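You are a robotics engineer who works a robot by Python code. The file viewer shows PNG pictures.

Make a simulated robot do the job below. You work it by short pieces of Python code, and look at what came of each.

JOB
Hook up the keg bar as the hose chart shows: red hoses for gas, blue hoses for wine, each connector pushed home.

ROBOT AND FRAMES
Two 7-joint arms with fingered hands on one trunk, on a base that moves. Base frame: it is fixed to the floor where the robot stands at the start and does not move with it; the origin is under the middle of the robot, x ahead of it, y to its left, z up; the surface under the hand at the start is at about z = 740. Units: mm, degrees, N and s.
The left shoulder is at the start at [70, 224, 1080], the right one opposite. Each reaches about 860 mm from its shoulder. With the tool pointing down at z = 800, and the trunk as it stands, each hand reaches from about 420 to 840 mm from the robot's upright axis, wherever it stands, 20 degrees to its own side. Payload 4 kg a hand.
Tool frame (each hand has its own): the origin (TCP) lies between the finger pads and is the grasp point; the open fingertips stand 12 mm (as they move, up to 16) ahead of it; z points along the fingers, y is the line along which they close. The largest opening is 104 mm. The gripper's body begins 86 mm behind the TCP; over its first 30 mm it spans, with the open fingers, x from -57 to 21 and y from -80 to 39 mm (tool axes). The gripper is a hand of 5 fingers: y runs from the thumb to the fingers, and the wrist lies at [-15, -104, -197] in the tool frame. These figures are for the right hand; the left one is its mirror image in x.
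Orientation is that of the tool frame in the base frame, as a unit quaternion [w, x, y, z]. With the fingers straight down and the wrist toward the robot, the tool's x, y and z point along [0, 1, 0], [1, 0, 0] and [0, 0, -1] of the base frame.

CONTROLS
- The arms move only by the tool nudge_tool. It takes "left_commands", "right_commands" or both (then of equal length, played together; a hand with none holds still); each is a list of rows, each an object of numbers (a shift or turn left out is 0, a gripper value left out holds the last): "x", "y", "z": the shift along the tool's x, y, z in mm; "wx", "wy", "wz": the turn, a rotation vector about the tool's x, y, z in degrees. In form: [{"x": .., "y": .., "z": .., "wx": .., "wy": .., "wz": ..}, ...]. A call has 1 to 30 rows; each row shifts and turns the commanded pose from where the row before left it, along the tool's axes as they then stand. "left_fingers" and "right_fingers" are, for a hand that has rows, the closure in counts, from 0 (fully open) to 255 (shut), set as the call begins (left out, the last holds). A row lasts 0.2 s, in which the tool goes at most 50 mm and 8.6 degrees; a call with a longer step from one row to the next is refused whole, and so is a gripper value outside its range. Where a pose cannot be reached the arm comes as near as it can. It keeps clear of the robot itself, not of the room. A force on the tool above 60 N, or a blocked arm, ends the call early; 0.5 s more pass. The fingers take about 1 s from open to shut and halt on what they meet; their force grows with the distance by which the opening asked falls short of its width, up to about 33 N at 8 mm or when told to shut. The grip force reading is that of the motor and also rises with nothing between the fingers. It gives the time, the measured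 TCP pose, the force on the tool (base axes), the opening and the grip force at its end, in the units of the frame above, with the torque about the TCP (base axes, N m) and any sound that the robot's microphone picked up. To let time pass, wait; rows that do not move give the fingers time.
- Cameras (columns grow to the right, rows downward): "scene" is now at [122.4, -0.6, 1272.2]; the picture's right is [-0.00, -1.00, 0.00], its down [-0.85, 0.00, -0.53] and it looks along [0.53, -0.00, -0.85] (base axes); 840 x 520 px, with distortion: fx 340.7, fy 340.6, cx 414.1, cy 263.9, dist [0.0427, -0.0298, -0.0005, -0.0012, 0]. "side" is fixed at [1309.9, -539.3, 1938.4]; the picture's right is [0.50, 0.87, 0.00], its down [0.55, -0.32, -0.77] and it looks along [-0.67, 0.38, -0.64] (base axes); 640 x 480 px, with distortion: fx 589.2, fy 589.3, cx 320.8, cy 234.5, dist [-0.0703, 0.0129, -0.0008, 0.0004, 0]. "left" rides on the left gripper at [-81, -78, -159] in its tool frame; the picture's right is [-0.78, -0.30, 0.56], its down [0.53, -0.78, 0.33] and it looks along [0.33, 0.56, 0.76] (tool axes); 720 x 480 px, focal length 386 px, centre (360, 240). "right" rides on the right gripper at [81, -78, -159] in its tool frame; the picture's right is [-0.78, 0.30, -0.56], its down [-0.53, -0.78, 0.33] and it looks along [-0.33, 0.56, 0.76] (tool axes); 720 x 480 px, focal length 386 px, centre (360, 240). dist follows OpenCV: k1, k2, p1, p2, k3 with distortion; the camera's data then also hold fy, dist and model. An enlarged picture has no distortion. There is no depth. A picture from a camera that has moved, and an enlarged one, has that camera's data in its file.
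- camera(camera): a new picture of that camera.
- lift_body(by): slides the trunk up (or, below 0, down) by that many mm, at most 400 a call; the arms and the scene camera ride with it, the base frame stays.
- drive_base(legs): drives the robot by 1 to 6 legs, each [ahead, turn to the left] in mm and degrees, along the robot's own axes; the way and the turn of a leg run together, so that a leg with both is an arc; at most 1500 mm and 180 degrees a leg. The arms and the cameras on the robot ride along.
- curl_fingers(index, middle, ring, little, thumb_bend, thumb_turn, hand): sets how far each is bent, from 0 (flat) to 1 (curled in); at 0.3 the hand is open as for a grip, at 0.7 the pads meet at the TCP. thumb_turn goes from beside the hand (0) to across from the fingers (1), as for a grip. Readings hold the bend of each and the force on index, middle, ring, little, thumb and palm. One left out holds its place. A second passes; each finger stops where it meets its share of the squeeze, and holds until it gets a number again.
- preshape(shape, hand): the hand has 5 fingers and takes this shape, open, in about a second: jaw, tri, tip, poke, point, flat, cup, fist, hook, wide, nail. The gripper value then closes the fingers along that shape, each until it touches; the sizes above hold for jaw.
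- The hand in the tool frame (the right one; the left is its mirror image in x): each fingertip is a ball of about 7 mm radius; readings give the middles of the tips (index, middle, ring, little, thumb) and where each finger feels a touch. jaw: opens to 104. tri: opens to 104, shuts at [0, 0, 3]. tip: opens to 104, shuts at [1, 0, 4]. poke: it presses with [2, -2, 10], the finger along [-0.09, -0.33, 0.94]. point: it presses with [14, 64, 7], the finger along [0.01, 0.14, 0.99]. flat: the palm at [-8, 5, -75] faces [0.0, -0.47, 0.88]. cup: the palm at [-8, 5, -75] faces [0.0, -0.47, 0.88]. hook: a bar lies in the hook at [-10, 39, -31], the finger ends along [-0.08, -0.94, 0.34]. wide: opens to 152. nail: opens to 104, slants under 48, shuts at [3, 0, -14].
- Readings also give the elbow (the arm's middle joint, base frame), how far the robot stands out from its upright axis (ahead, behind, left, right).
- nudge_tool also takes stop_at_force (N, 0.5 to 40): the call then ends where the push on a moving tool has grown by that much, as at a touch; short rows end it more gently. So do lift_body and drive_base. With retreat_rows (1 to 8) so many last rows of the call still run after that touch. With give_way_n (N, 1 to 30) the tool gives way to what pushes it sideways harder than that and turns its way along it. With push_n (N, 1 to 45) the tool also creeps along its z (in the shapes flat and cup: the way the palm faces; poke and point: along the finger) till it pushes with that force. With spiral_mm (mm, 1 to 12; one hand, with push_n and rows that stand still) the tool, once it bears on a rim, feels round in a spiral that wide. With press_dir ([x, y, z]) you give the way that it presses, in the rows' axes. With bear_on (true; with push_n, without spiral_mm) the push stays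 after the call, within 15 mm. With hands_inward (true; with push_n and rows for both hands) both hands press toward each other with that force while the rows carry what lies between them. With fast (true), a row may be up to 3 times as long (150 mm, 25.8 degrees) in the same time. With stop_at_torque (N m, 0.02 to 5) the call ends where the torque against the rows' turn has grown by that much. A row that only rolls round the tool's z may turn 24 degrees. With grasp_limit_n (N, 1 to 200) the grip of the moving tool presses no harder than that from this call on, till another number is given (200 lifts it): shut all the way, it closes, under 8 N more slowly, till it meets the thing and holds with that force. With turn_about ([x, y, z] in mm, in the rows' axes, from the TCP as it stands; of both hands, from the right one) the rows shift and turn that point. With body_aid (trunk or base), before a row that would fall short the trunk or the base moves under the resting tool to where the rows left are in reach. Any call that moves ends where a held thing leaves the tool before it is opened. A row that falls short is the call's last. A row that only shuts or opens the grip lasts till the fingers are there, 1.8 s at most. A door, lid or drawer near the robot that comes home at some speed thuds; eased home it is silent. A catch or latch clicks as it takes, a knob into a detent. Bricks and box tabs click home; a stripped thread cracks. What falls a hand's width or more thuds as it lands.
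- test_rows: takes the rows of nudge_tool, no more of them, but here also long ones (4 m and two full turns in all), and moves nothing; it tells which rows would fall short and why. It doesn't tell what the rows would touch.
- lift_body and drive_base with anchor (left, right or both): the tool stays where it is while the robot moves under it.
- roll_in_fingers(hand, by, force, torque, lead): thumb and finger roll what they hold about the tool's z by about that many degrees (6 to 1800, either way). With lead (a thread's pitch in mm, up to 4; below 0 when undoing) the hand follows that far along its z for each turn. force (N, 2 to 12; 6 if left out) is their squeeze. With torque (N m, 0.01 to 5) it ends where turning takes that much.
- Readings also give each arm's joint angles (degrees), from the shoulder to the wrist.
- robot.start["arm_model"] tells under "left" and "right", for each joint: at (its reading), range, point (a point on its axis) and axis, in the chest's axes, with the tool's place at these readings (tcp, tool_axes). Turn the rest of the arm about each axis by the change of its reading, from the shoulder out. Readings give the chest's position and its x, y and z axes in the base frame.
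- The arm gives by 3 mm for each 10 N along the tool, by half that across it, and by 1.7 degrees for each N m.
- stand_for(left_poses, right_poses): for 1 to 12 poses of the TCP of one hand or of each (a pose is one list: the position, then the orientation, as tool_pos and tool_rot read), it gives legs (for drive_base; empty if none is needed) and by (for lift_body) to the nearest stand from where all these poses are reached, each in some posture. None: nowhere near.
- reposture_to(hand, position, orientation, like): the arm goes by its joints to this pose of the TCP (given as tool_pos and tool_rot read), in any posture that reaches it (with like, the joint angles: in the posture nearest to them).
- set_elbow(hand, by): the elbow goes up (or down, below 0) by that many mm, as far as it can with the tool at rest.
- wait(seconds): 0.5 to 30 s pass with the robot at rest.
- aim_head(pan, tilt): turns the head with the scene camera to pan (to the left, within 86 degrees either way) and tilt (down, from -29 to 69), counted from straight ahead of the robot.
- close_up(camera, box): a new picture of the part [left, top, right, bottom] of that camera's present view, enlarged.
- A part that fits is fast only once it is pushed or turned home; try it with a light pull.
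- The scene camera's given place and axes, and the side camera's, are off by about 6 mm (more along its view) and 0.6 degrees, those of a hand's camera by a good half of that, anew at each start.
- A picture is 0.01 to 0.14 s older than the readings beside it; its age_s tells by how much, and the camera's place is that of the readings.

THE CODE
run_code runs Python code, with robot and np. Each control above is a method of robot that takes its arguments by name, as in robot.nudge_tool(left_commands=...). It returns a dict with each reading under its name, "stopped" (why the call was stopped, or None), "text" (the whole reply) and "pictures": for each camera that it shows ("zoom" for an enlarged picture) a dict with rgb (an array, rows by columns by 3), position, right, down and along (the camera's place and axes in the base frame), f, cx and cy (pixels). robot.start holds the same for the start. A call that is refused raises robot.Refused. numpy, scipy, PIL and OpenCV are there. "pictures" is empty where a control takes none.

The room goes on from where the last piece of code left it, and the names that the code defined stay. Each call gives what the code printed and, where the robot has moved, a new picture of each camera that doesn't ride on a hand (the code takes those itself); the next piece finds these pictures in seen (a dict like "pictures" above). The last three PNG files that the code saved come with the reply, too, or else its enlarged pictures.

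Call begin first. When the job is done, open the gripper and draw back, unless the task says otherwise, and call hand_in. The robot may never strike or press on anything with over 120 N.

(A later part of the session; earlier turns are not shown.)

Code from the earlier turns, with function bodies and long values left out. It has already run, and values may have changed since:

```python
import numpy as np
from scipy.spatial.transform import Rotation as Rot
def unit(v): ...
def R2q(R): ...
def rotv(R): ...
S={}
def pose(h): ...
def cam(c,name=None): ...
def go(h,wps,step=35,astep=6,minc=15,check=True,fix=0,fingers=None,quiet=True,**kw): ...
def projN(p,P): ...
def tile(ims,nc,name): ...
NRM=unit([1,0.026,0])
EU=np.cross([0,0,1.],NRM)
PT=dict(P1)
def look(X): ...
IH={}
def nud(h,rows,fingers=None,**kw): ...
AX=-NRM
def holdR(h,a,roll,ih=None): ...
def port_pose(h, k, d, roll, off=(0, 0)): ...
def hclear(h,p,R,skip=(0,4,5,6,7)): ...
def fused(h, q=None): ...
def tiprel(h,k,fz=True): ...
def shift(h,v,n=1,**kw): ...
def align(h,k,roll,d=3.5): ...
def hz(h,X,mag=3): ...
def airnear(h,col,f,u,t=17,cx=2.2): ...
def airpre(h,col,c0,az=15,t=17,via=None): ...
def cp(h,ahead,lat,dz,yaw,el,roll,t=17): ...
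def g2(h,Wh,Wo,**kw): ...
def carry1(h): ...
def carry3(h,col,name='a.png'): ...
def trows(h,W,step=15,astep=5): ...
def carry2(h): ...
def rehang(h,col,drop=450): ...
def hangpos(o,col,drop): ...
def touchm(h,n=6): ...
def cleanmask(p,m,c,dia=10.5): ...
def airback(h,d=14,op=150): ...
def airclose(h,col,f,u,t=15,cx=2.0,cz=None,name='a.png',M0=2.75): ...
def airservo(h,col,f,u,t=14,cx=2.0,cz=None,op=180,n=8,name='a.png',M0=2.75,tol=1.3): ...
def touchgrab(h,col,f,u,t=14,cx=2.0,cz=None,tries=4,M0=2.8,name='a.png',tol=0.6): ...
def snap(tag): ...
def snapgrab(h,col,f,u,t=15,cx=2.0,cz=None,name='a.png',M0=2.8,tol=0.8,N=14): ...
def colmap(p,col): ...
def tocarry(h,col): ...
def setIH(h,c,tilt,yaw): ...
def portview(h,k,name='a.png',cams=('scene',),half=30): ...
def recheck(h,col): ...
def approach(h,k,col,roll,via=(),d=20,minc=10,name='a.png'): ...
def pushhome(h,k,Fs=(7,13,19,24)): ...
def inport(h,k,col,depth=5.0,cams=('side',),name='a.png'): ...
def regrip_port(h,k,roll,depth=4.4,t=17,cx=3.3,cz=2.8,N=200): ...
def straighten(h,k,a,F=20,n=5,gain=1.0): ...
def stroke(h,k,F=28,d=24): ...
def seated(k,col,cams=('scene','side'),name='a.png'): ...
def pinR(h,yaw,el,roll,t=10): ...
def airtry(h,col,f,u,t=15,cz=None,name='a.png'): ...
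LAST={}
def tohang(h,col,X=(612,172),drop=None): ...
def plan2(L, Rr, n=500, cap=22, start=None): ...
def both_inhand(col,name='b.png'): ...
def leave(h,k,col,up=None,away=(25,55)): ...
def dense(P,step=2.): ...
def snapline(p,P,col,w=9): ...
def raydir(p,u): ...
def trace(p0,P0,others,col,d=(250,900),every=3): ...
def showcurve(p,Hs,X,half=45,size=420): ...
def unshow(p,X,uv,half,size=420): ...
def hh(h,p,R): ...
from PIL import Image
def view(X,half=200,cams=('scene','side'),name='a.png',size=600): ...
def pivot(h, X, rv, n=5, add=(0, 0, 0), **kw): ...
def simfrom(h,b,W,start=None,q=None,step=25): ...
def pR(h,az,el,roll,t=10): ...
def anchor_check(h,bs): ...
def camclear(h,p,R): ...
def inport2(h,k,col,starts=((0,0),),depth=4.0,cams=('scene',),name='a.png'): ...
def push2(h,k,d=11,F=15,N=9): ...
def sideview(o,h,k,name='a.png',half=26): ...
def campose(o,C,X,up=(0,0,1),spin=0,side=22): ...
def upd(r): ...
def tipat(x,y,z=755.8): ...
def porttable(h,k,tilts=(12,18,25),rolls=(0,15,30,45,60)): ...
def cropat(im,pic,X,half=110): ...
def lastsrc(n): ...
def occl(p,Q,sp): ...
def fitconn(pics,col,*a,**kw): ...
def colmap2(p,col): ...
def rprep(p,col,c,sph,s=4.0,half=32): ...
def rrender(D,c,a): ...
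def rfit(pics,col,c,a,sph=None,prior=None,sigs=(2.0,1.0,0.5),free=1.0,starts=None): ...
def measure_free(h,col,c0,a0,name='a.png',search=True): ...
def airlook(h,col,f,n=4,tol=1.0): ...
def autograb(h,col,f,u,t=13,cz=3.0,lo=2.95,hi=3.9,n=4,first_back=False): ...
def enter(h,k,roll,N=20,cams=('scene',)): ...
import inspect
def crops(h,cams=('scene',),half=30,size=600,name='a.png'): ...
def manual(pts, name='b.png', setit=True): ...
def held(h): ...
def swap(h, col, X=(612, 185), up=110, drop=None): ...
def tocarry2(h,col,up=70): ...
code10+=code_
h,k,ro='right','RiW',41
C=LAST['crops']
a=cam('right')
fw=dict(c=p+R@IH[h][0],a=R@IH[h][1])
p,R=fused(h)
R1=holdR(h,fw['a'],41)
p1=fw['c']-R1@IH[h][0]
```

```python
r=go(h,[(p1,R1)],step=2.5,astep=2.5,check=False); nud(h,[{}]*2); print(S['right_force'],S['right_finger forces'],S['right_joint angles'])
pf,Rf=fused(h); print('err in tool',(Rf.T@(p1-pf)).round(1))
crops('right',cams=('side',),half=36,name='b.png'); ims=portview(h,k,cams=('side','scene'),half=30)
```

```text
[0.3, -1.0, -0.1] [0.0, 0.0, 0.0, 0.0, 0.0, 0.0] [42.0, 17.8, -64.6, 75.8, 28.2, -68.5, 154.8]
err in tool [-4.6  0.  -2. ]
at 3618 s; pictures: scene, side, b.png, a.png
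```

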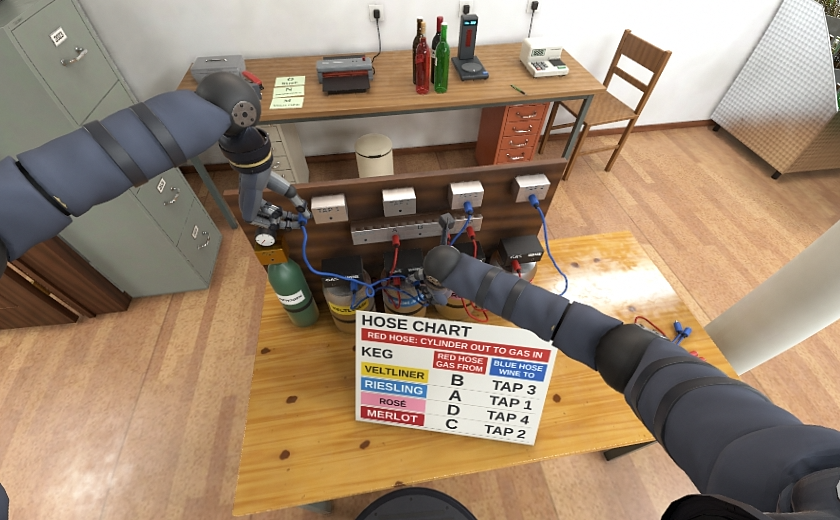

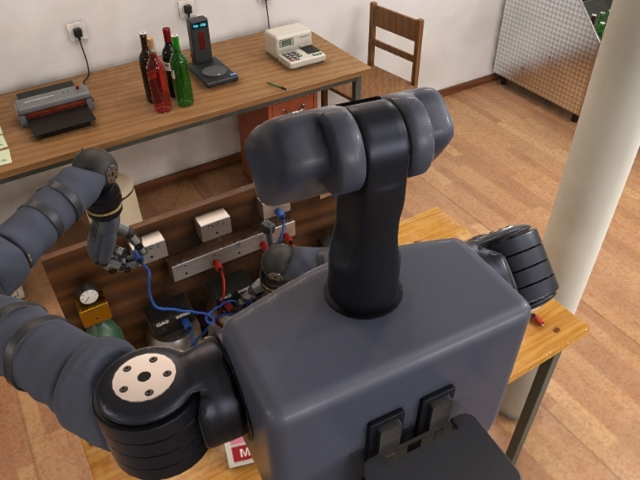

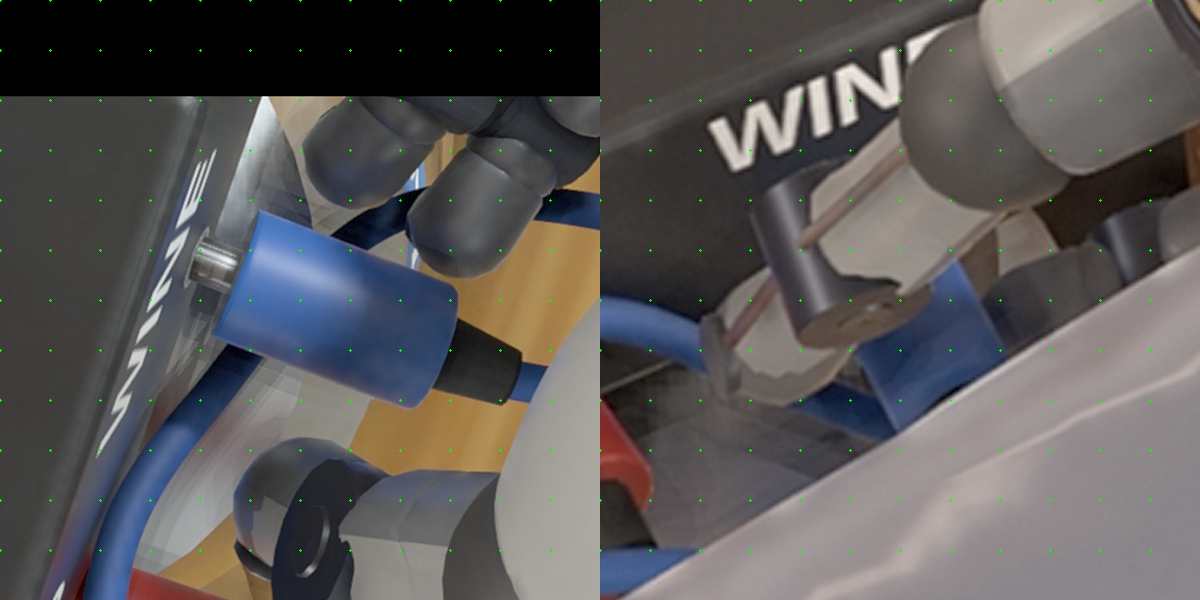

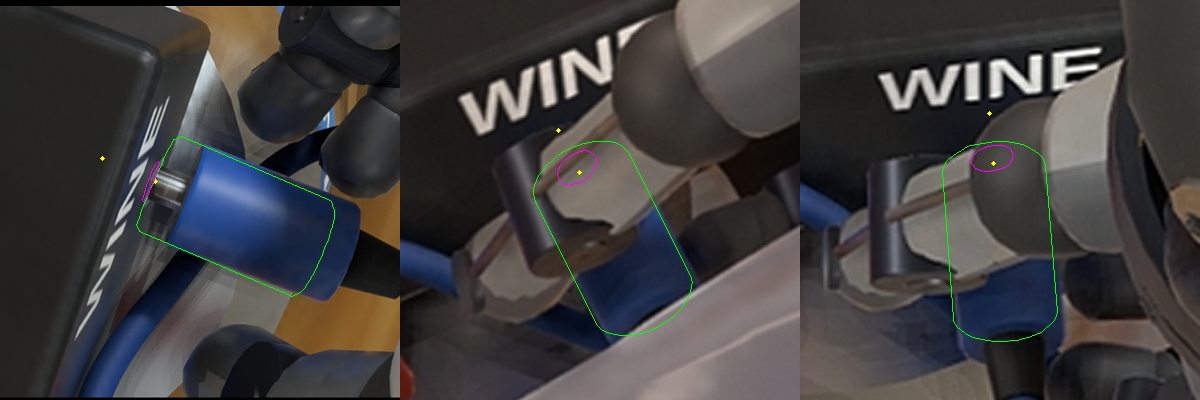

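```python
for i in range(2):
    pf,Rf=fused(h); e=p1-pf; print(e.round(1))
    if np.linalg.norm(e)<0.8: break
    shift(h,e*0.95,n=2); nud(h,[{}]*2)
crops('right',cams=('scene',),half=36,name='b.png'); C=LAST['crops']
for i in range(2): print(((projN(C['pics'][i],PT[k])-C['Ms'][i][1])*C['Ms'][i][0]+300+[600*i,0]).round())
```

```text
[ 5.5 -0.1 -0.1]
[ 0.4 -0.6 -1.1]
[150. 234.]
[887. 162.]
at 3621 s; pictures: scene, side, b.png
```

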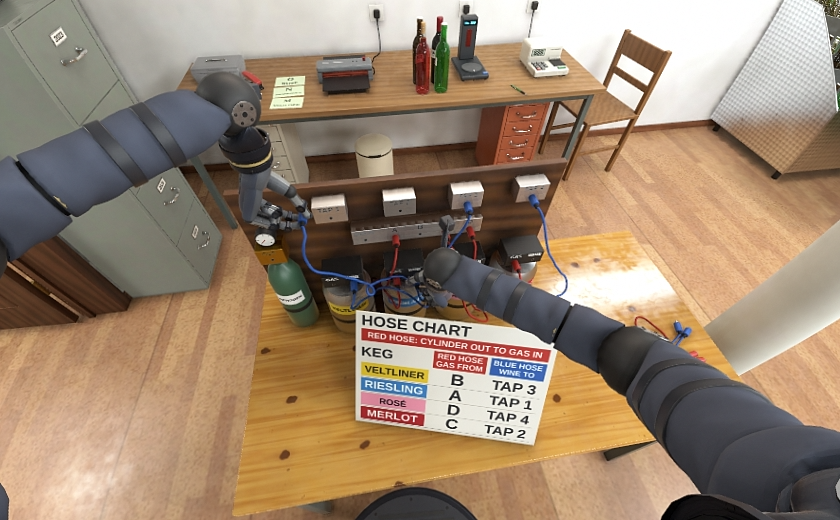

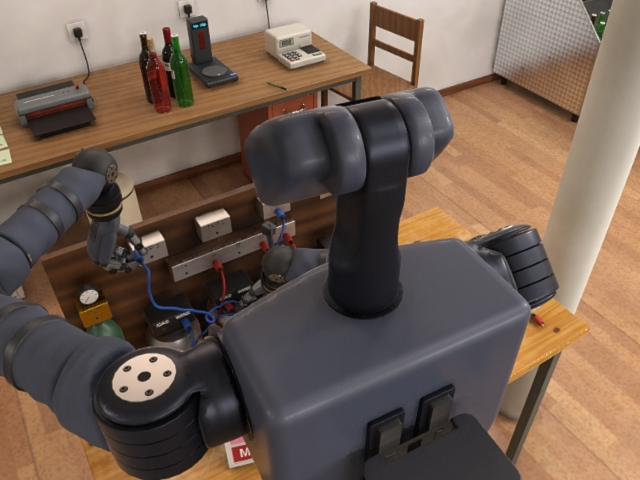

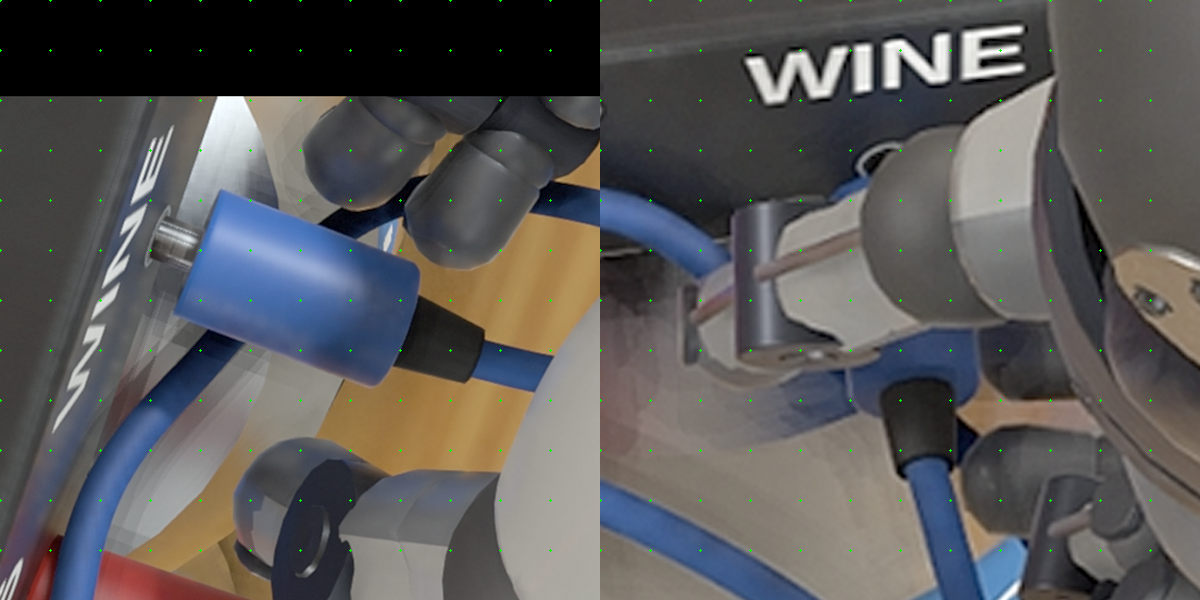

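```python
manual([(0,13.25,197,252),(0,-13.25,392,322),(1,-13.25,913,380),(0,18.9,158,236),(1,18.9,884,162)],name='b.png'); print(tiprel(h,k)); print(S['right_fingertips'])
```

```text
right c [9.61 0.71 4.88] tilt 25.3 yaw 1.7 tip [29.44  1.35 14.27] res px [-5. -2.  5.  9.  7.  4. -9. -3.  1.  3.]
(array([-3.46,  0.07, -0.77]), array([1.24, 1.76]))
[[9.0, 20.5, 3.6], [-7.6, 22.2, 4.2], [-25.7, -6.7, -54.7], [-35.8, -8.6, -62.4], [-0.1, -22.8, 3.6]]
at 3621 s; pictures: b.png
```

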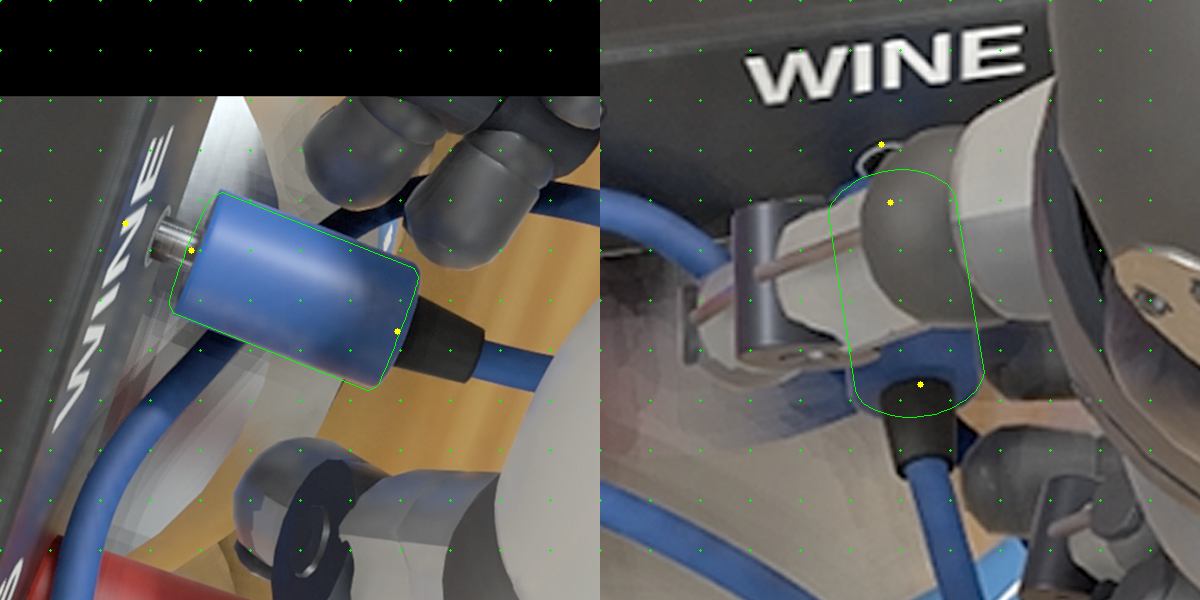

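```python
c_=IH[h][0].copy()
r=nud(h,[dict(wy=-3.0)]*2+[{}],turn_about=[float(v) for v in c_]) if False else None
p,R=pose(h); aw=R@IH[h][1]; cw=p+R@c_
setIH(h,[9.5,0.4,5.0],19,0); R1=holdR(h,unit(aw+AX),41); p1=cw-R1@IH[h][0]
print((R.T@(p1-p)).round(1),np.degrees(rotv(R.T@R1)).round(1),camclear(h,p1,R1))
go(h,[(p1,R1)],step=2,astep=2.5,check=False)
r=nud(h,[{}]*7,255,grasp_limit_n=9); print(S['right_force'],S['right_finger forces'],S['right_touch'],S['right_fingertips']); print(tiprel(h,k))
ims=portview(h,k,cams=('scene',),half=30)
```

```text
[ 0.8  0.  -1.3] [-0.1 -7.4  1.9] {'bar': 47, 'plugs': 53}
[1.1, 0.4, 0.6] [5.1, 3.1, 0.1, 0.0, 7.5, 0.0] [[8.3, 8.7, 4.1], [-6.9, 3.5, 1.9], None, None, [1.5, -6.8, 3.0]] [[8.3, 12.0, 5.2], [-8.6, 8.7, 3.6], [-25.0, -6.2, -63.5], [-36.1, -7.2, -69.4], [0.4, -12.7, 3.9]]
(array([-3.56, -0.78, -1.99]), array([0.31, 0.83]))
at 3624 s; pictures: scene, side, a.png
```

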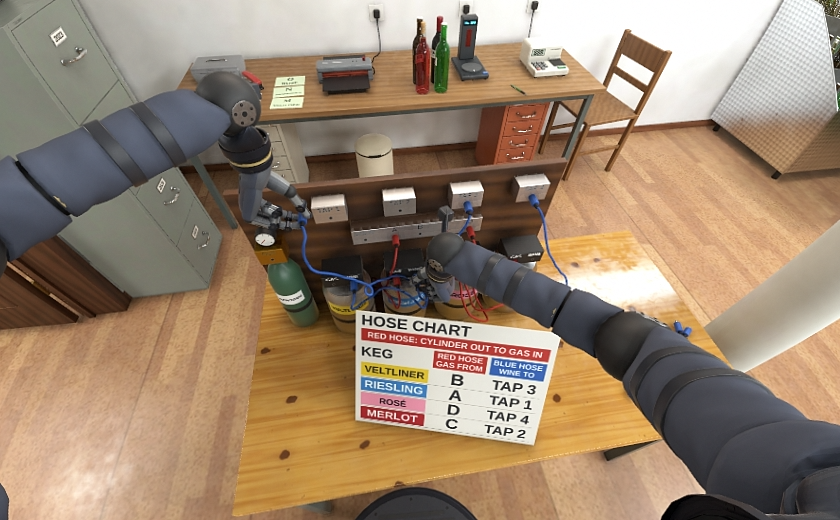

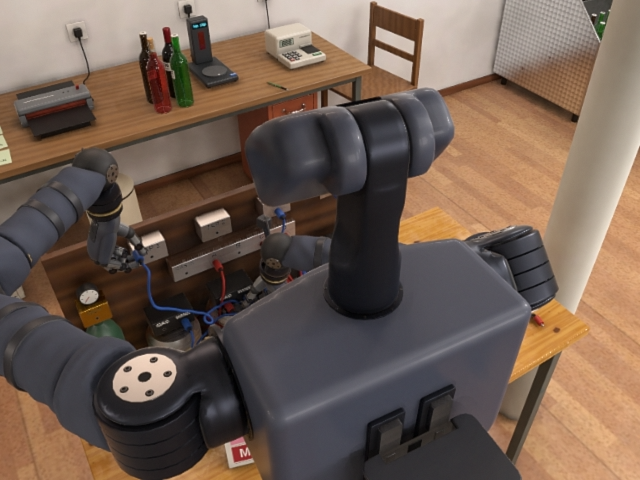

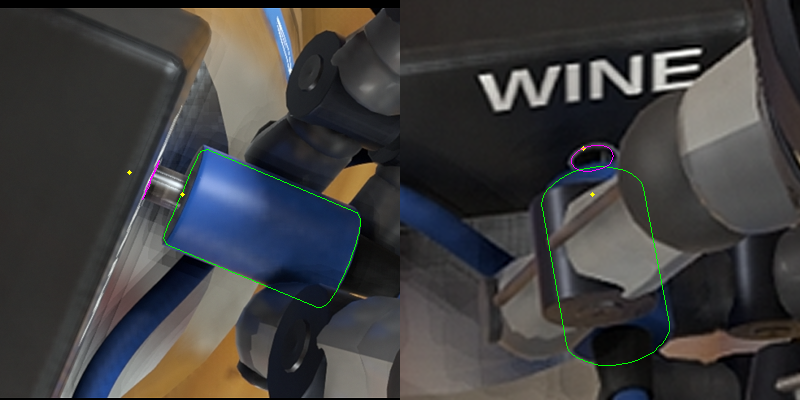

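```python
shift(h,[0,0.4,1.5]); nud(h,[{}]*2); print(S['right_force'],tiprel(h,k))
ok=push2(h,k,d=11,F=16,N=9); print(ok); ims=portview(h,k,cams=('scene',),half=30)
```

```text
[2.2, 0.2, 0.3] (array([-3.11,  0.1 , -1.41]), array([0.29, 0.72]))
   touch z [3.5 3.  3.4] M 3.30 dz [-1.2 -0.6 -0.5] dx [0.3 1.7 0.7] x [ 9.1 -6.9  1.1] y [ 7.6  5.3 -7.4] gap 4.1 F [5.6, 3.2, 7.3]
push None False [16.0, 2.1, -2.6] [-7.69 -0.18 -3.25]
   touch z [4.4 3.3 2. ] M 3.22 dz [-0.1 -0.9 -0.2] dx [-0.4  2.6  1.4] x [ 9. -7. -3.] y [ 7.   7.1 -7.3] gap 4.1 F [6.6, 12.5, 9.5]
False
at 3628 s; pictures: scene, side, a.png
```

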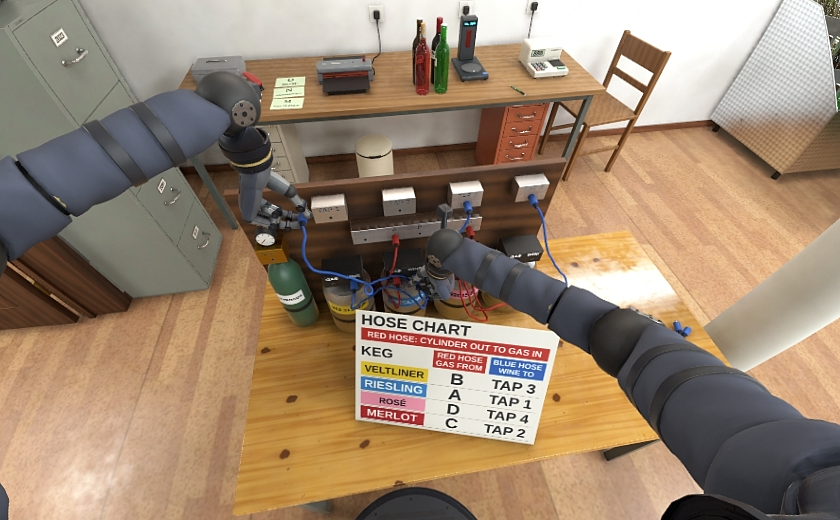

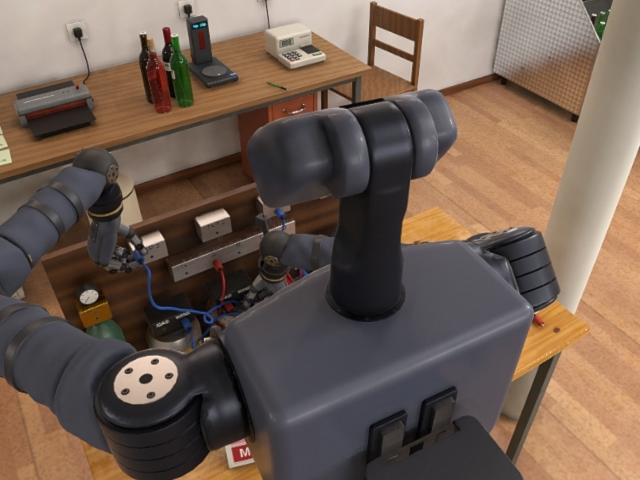

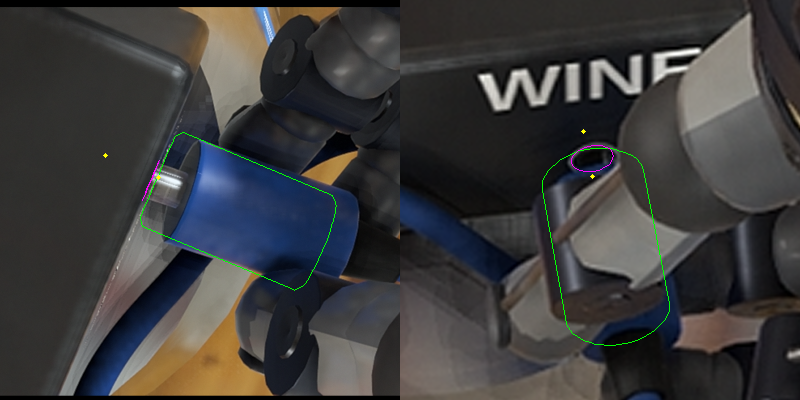

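```python
for i in range(3):
    r=shift(h,[0,0.15,1.5],n=1); hd_=r.get('heard'); r=nud(h,[{}]*2); print(hd_,r.get('heard'),S['right_force'],tiprel(h,k),S['right_finger forces'])
    if 'snap' in str(hd_)+str(r.get('heard')): break
ims=portview(h,k,cams=('scene',),half=30)
```

```text
None None [15.7, 2.1, -3.7] (array([-6.81,  0.42, -3.57]), array([ 0.23, -0.08])) [7.3, 12.4, 0.1, 0.0, 9.6, 0.0]
None None [14.7, 2.5, -4.6] (array([-7.85,  0.63, -2.63]), array([ 0.24, -0.12])) [7.6, 12.0, 0.0, 0.0, 9.4, 0.0]
   [heard] snap
snap None [8.9, 2.1, -5.2] (array([-11.01,   0.23,   0.54]), array([ 0.26, -0.  ])) [8.0, 8.5, 0.0, 0.0, 9.4, 0.0]
at 3632 s; pictures: scene, side, a.png
```

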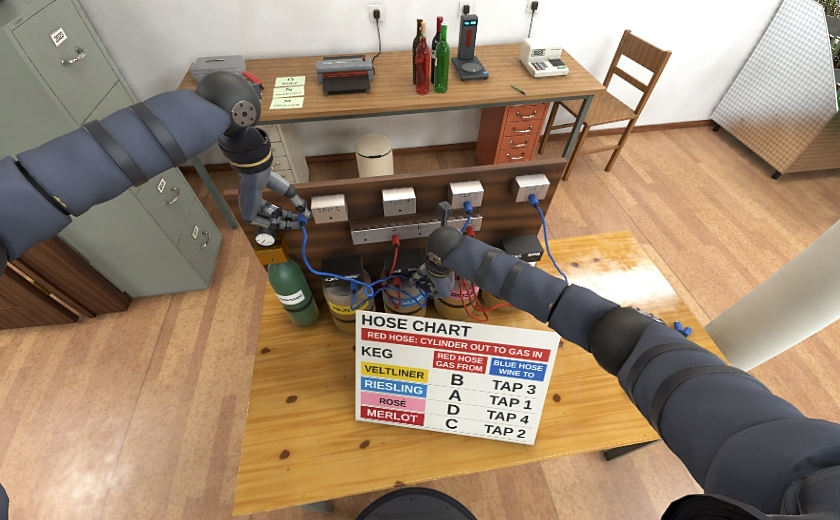

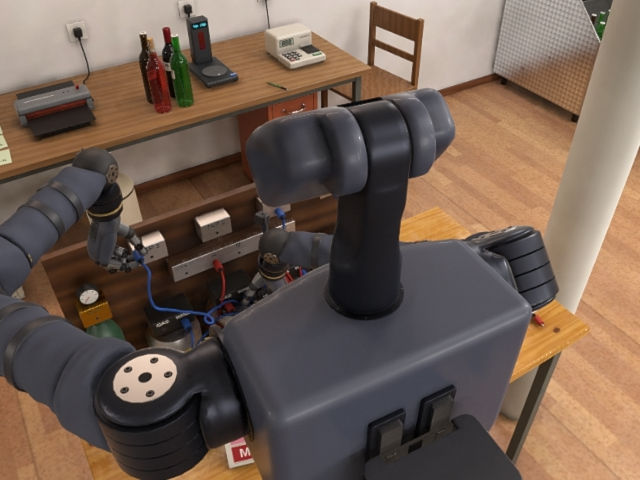

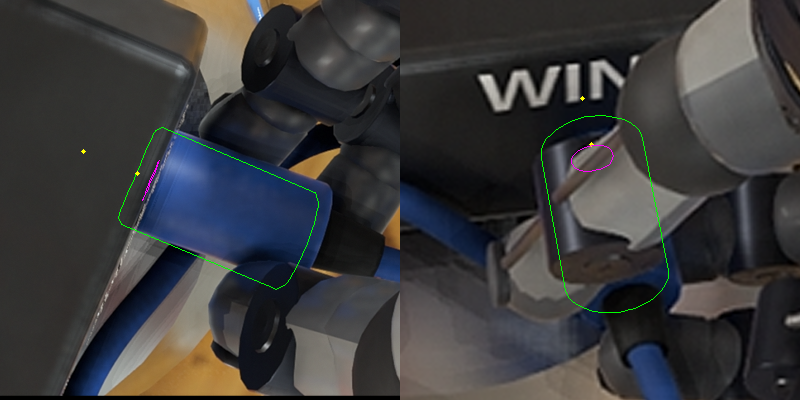

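```python
shift(h,[0,-0.3,-2.0]); 
ok=leave(h,k,'blue'); print(ok); touchm('left',3)
```

```text
pull [] [-2.8, 0.2, -2.4] [-7.9  -0.87  1.73]
out []
released True
RiW seated: out 12.4 right 1.5 up 0.0 [64, 55]
True
   touch z [3.1 2.8 3. ] M 2.98 dz [-0.3 -0.2  0.8] dx [-0.2 -0.2  0.7] x [-8.1  8.4  0.3] y [  4.2   4.2 -11.5] gap 11.4 F [4.2, 4.7, 8.9]
at 3654 s; pictures: scene, side, c.png
```

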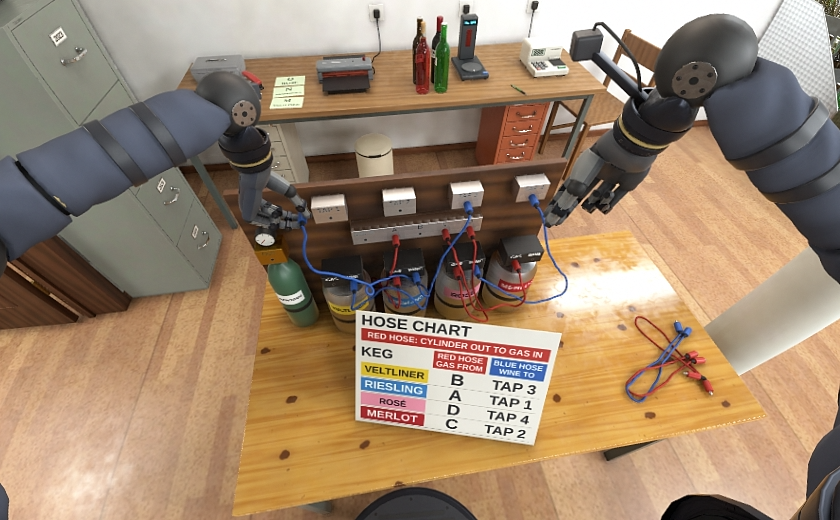

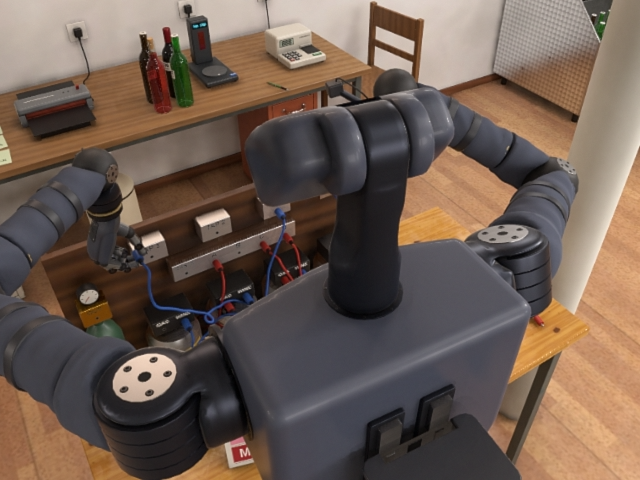

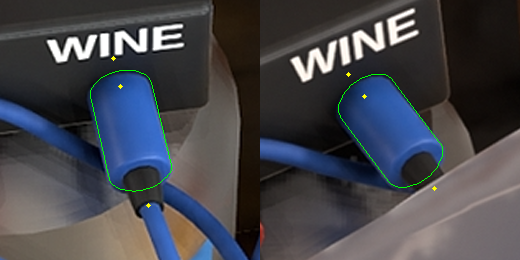

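```python
h,k,ro='left','T1',35
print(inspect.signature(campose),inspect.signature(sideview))
r=go(h,[port_pose(h,k,25,ro,off=(-15,35)),port_pose(h,k,14,ro)],step=12,minc=6); look(PT[k]); print(tiprel(h,k))
crops('left',cams=('scene','side'),half=36); C=LAST['crops']
for i in range(3): print(((projN(C['pics'][i],PT[k])-C['Ms'][i][1])*C['Ms'][i][0]+300+[600*i,0]).round())
```

```text
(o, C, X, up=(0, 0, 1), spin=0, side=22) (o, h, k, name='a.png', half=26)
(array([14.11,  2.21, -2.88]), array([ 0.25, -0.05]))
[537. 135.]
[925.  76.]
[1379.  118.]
at 3657 s; pictures: scene, side, a.png
```

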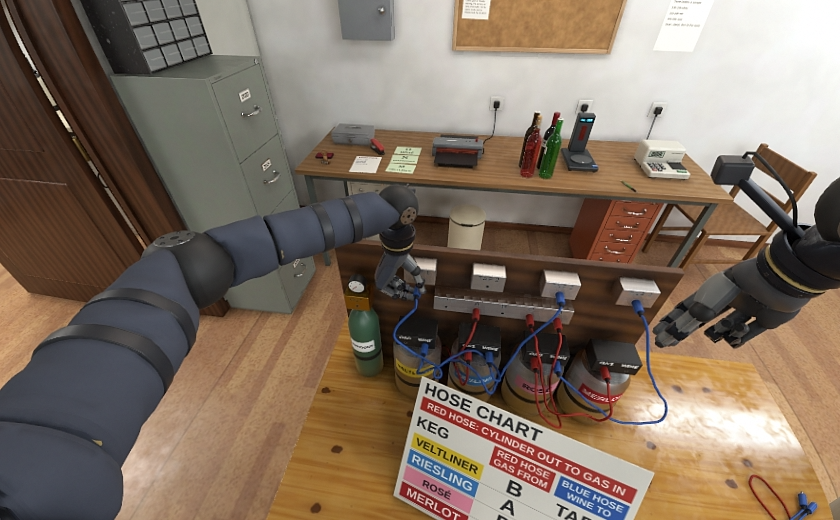

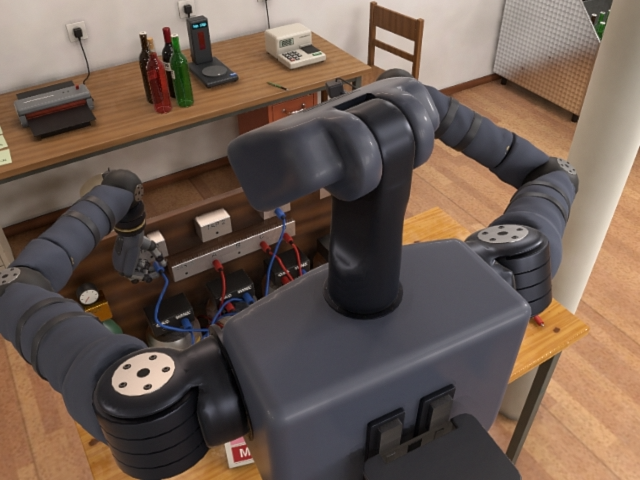

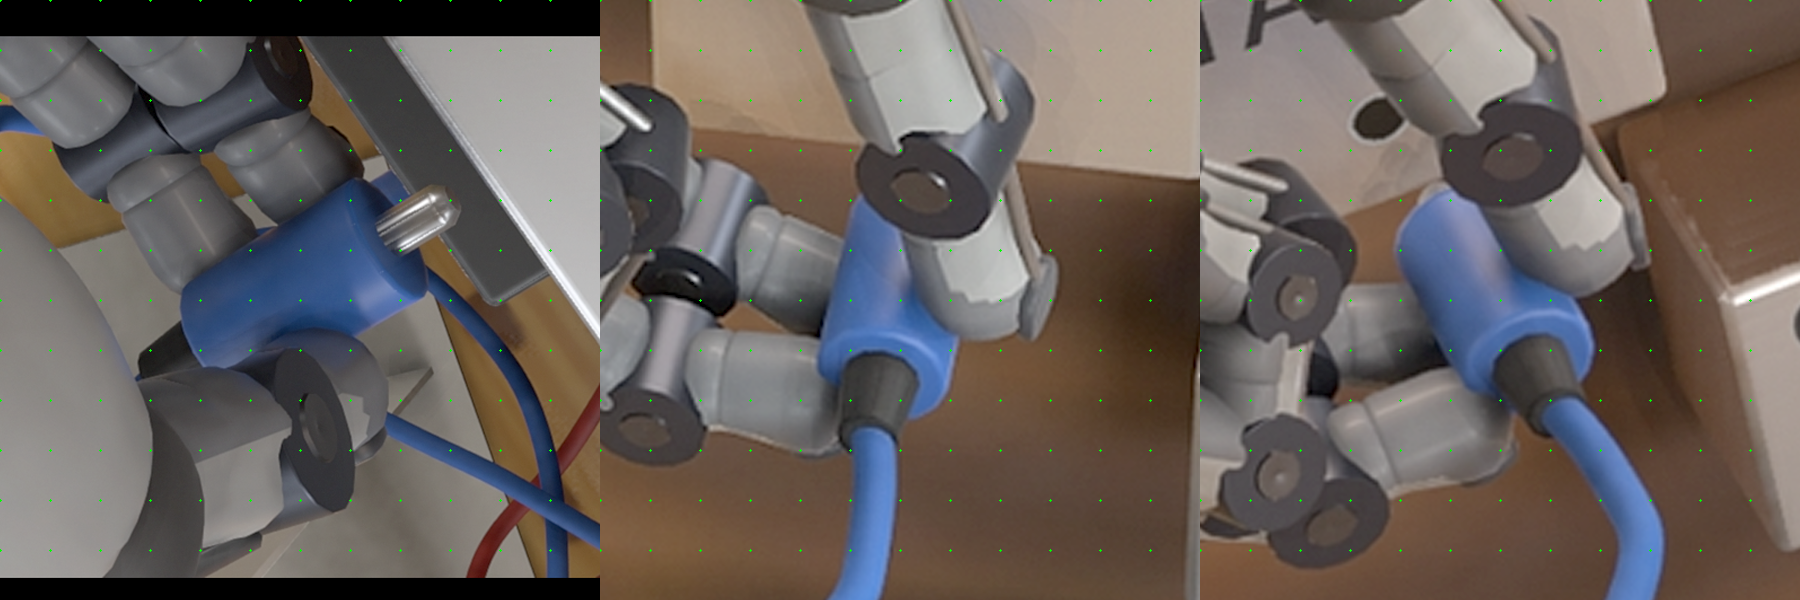

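```python
manual([(0,21.95,450,203),(0,13.25,388,237),(0,-13.25,218,350),(1,-13.25,885,372),(2,-13.25,1532,355),(2,13.25,1456,240)],name='b.png'); print(tiprel(h,k))
import glob,re
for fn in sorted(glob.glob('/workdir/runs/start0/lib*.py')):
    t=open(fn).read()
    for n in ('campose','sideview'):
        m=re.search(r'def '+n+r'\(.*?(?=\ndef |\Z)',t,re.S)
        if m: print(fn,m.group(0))
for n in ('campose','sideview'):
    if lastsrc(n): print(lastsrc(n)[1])
```

```text
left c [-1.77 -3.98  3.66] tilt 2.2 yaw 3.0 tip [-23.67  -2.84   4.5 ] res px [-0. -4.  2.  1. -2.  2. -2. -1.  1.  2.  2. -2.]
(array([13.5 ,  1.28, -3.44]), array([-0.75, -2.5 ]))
at 3657 s; pictures: b.png
```

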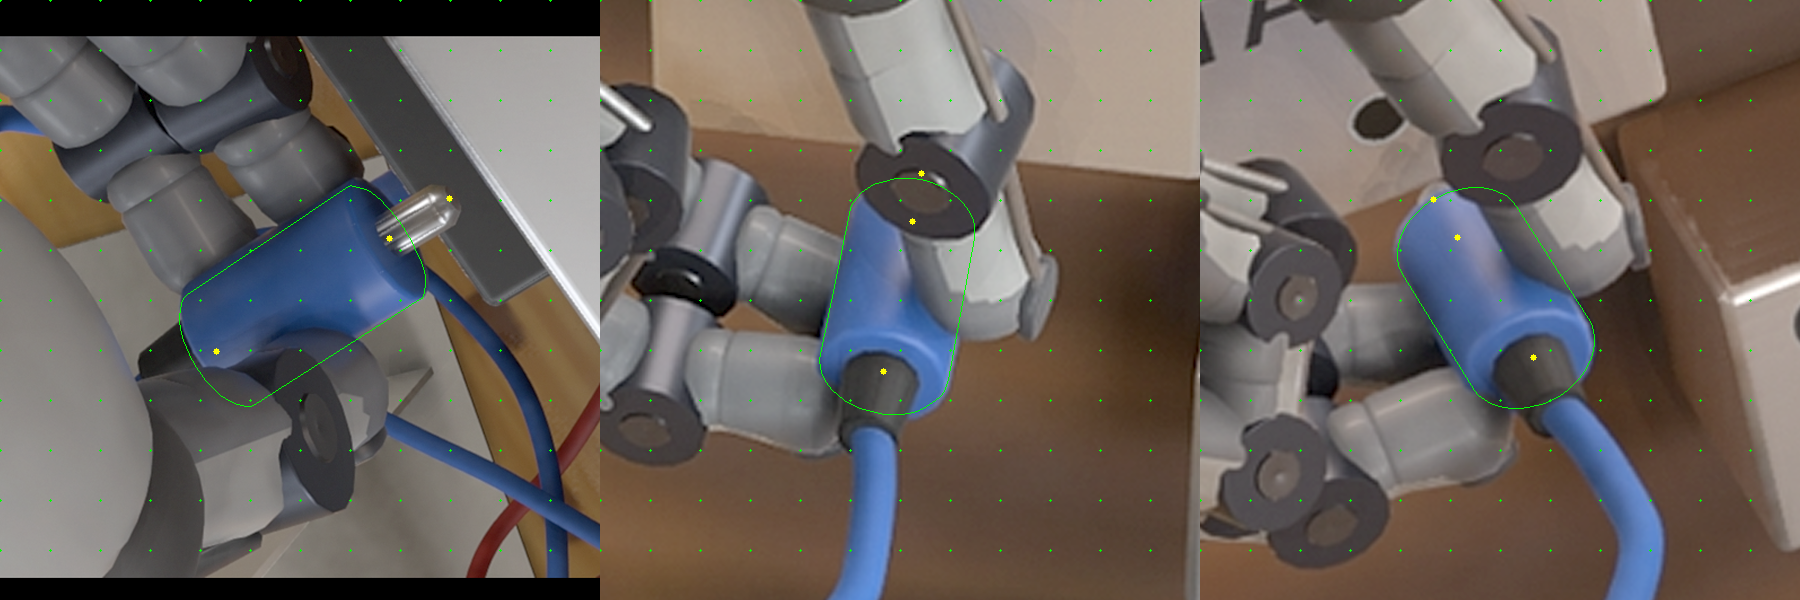

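```python
code_='''
def creepin(h,k,Fmax=4.0,dmax=4.6,n=12,step=1.3):
    for i in range(n):
        e,a=tiprel(h,k); F=np.array(S[h+'_force']); print('  ',e.round(1),F,[S[h+'_finger forces'][j] for j in (0,1,4)])
        if F@NRM>Fmax or e[0]<-dmax or not held(h): break
        lat=-(EU*e[1]+np.array([0,0,e[2]])); big=np.linalg.norm(lat)>0.8 and e[0]<3
        shift(h,lat*0.65+AX*(0.3 if big else step)); nud(h,[{}])
    return e
'''
code10+=code_; exec(code_)
ok=align(h,k,ro,d=3.0); nud(h,[{}]*2,255,grasp_limit_n=14); touchm(h,1)
ims=portview(h,k,name=None,cams=('side',))
e=creepin(h,k)
ims+=portview(h,k,name=None,cams=('side',)); tile(ims,4,'a.png')
```

```text
aligned [ 4.11 -0.1   2.05]
aligned [4.63 0.21 0.89]
   touch z [2.9 4.2 3.4] M 3.50 dz [-0.4  0.4  0. ] dx [ 0.4  1.  -1.1] x [-9.3  9.5 -0.4] y [  3.9   4.5 -10.8] gap 9.5 F [5.8, 6.2, 12.0]
   [4.7 0.2 0.7] [-0.1  0.2  0.5] [5.8, 6.2, 12.0]
   [ 1.9 -0.3  0.6] [ 0.2  0.1 -1. ] [6.5, 6.2, 12.4]
   [ 1.2 -1.1 -1. ] [-0.6 -0.9 -0.5] [6.3, 6.2, 12.4]
   [ 1.4  0.9 -0.1] [ 1.9 -0.5 -0.9] [7.0, 6.3, 12.1]
   [ 1.4  1.  -0. ] [ 1.1 -0.7 -1.3] [7.1, 6.3, 12.0]
   [0.8 0.  0.5] [ 1.6  0.6 -2. ] [6.4, 6.4, 12.2]
   [-1.2 -0.4 -0.3] [ 1.1  0.2 -1.7] [6.3, 6.5, 12.3]
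   [-1.3 -0.6  0. ] [ 3.5  0.3 -2.6] [6.5, 6.7, 12.5]
   [-1.5 -1.1 -0.1] [ 4.   0.1 -2.1] [6.7, 6.9, 12.5]
at 3666 s; pictures: scene, side, a.png
```

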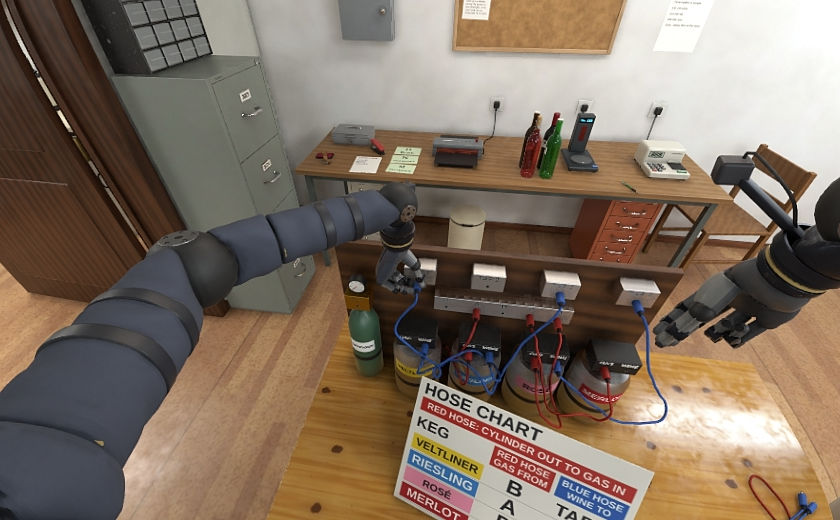

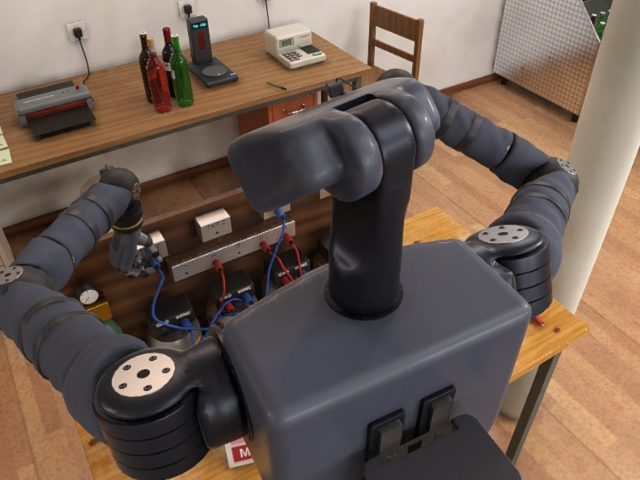

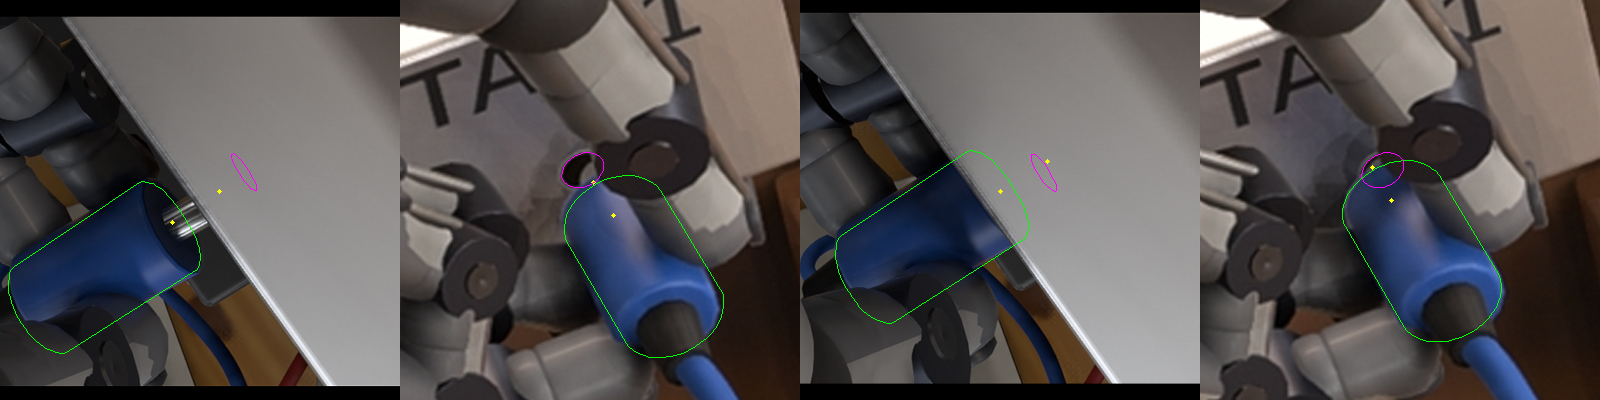

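```python
shift(h,[0,0.4,-1.0]); nud(h,[{}]*2); print(S[h+'_force'],tiprel(h,k))
shift(h,AX*1.5); nud(h,[{}]*2); print(S[h+'_force'],tiprel(h,k)); touchm(h,1)
ims=portview(h,k,cams=('side','scene'),half=22)
```

```text
[3.6, -0.5, -0.9] (array([-1.43, -1.07, -0.  ]), array([-0.33,  0.08]))
[5.9, -0.5, -1.5] (array([-2.93, -0.38, -0.4 ]), array([-0.34,  0.08]))
   touch z [2.4 3.7 3.3] M 3.13 dz [-0.5  0.5  1.1] dx [ 0.3  0.4 -0.2] x [-7.7  9.4 -0.4] y [  5.4   3.9 -11.4] gap 9.5 F [6.9, 6.4, 12.2]
at 3668 s; pictures: scene, side, a.png
```

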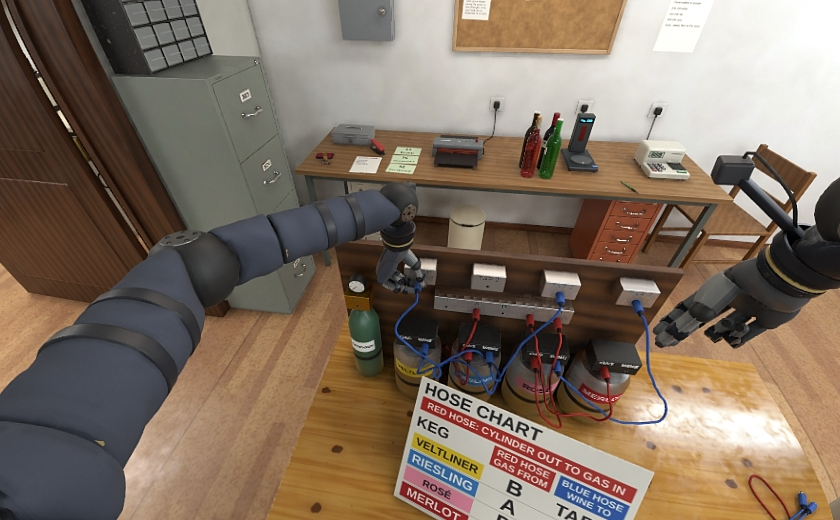

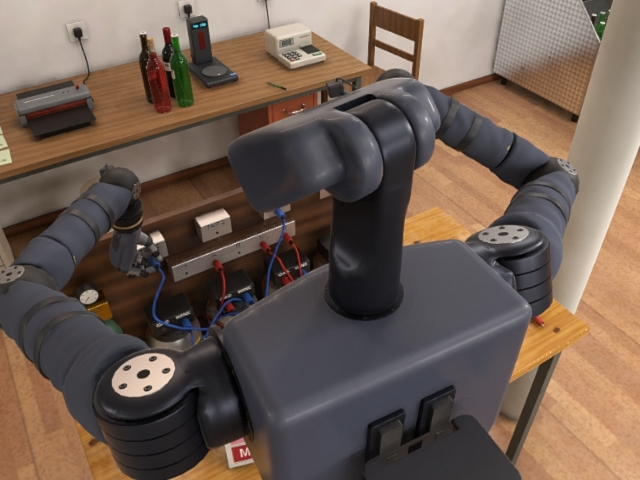

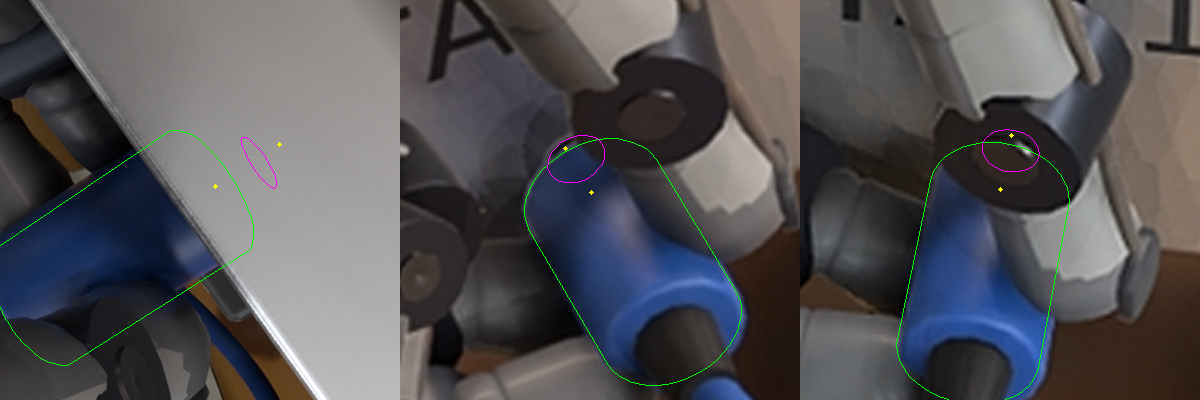

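```python
nud(h,[{}]*1,255,grasp_limit_n=20)
r=shift(h,AX*11+[0,0,0.8],n=4,stop_at_force=13); print(r.get('heard'),bool(r['stopped']),S[h+'_force'],tiprel(h,k),S[h+'_finger forces'],S[h+'_touch'])
ims=portview(h,k,cams=('side','scene'),half=22)
```

```text
None False [16.3, -1.9, -1.6] (array([-8.13, -0.5 ,  0.23]), array([-0.31, -0.54])) [17.2, 9.5, 0.0, 0.0, 17.7, 0.0] [[-8.6, 3.4, 3.1], [10.2, 3.3, 2.5], None, None, [0.8, -10.7, 3.1]]
at 3669 s; pictures: scene, side, a.png
```

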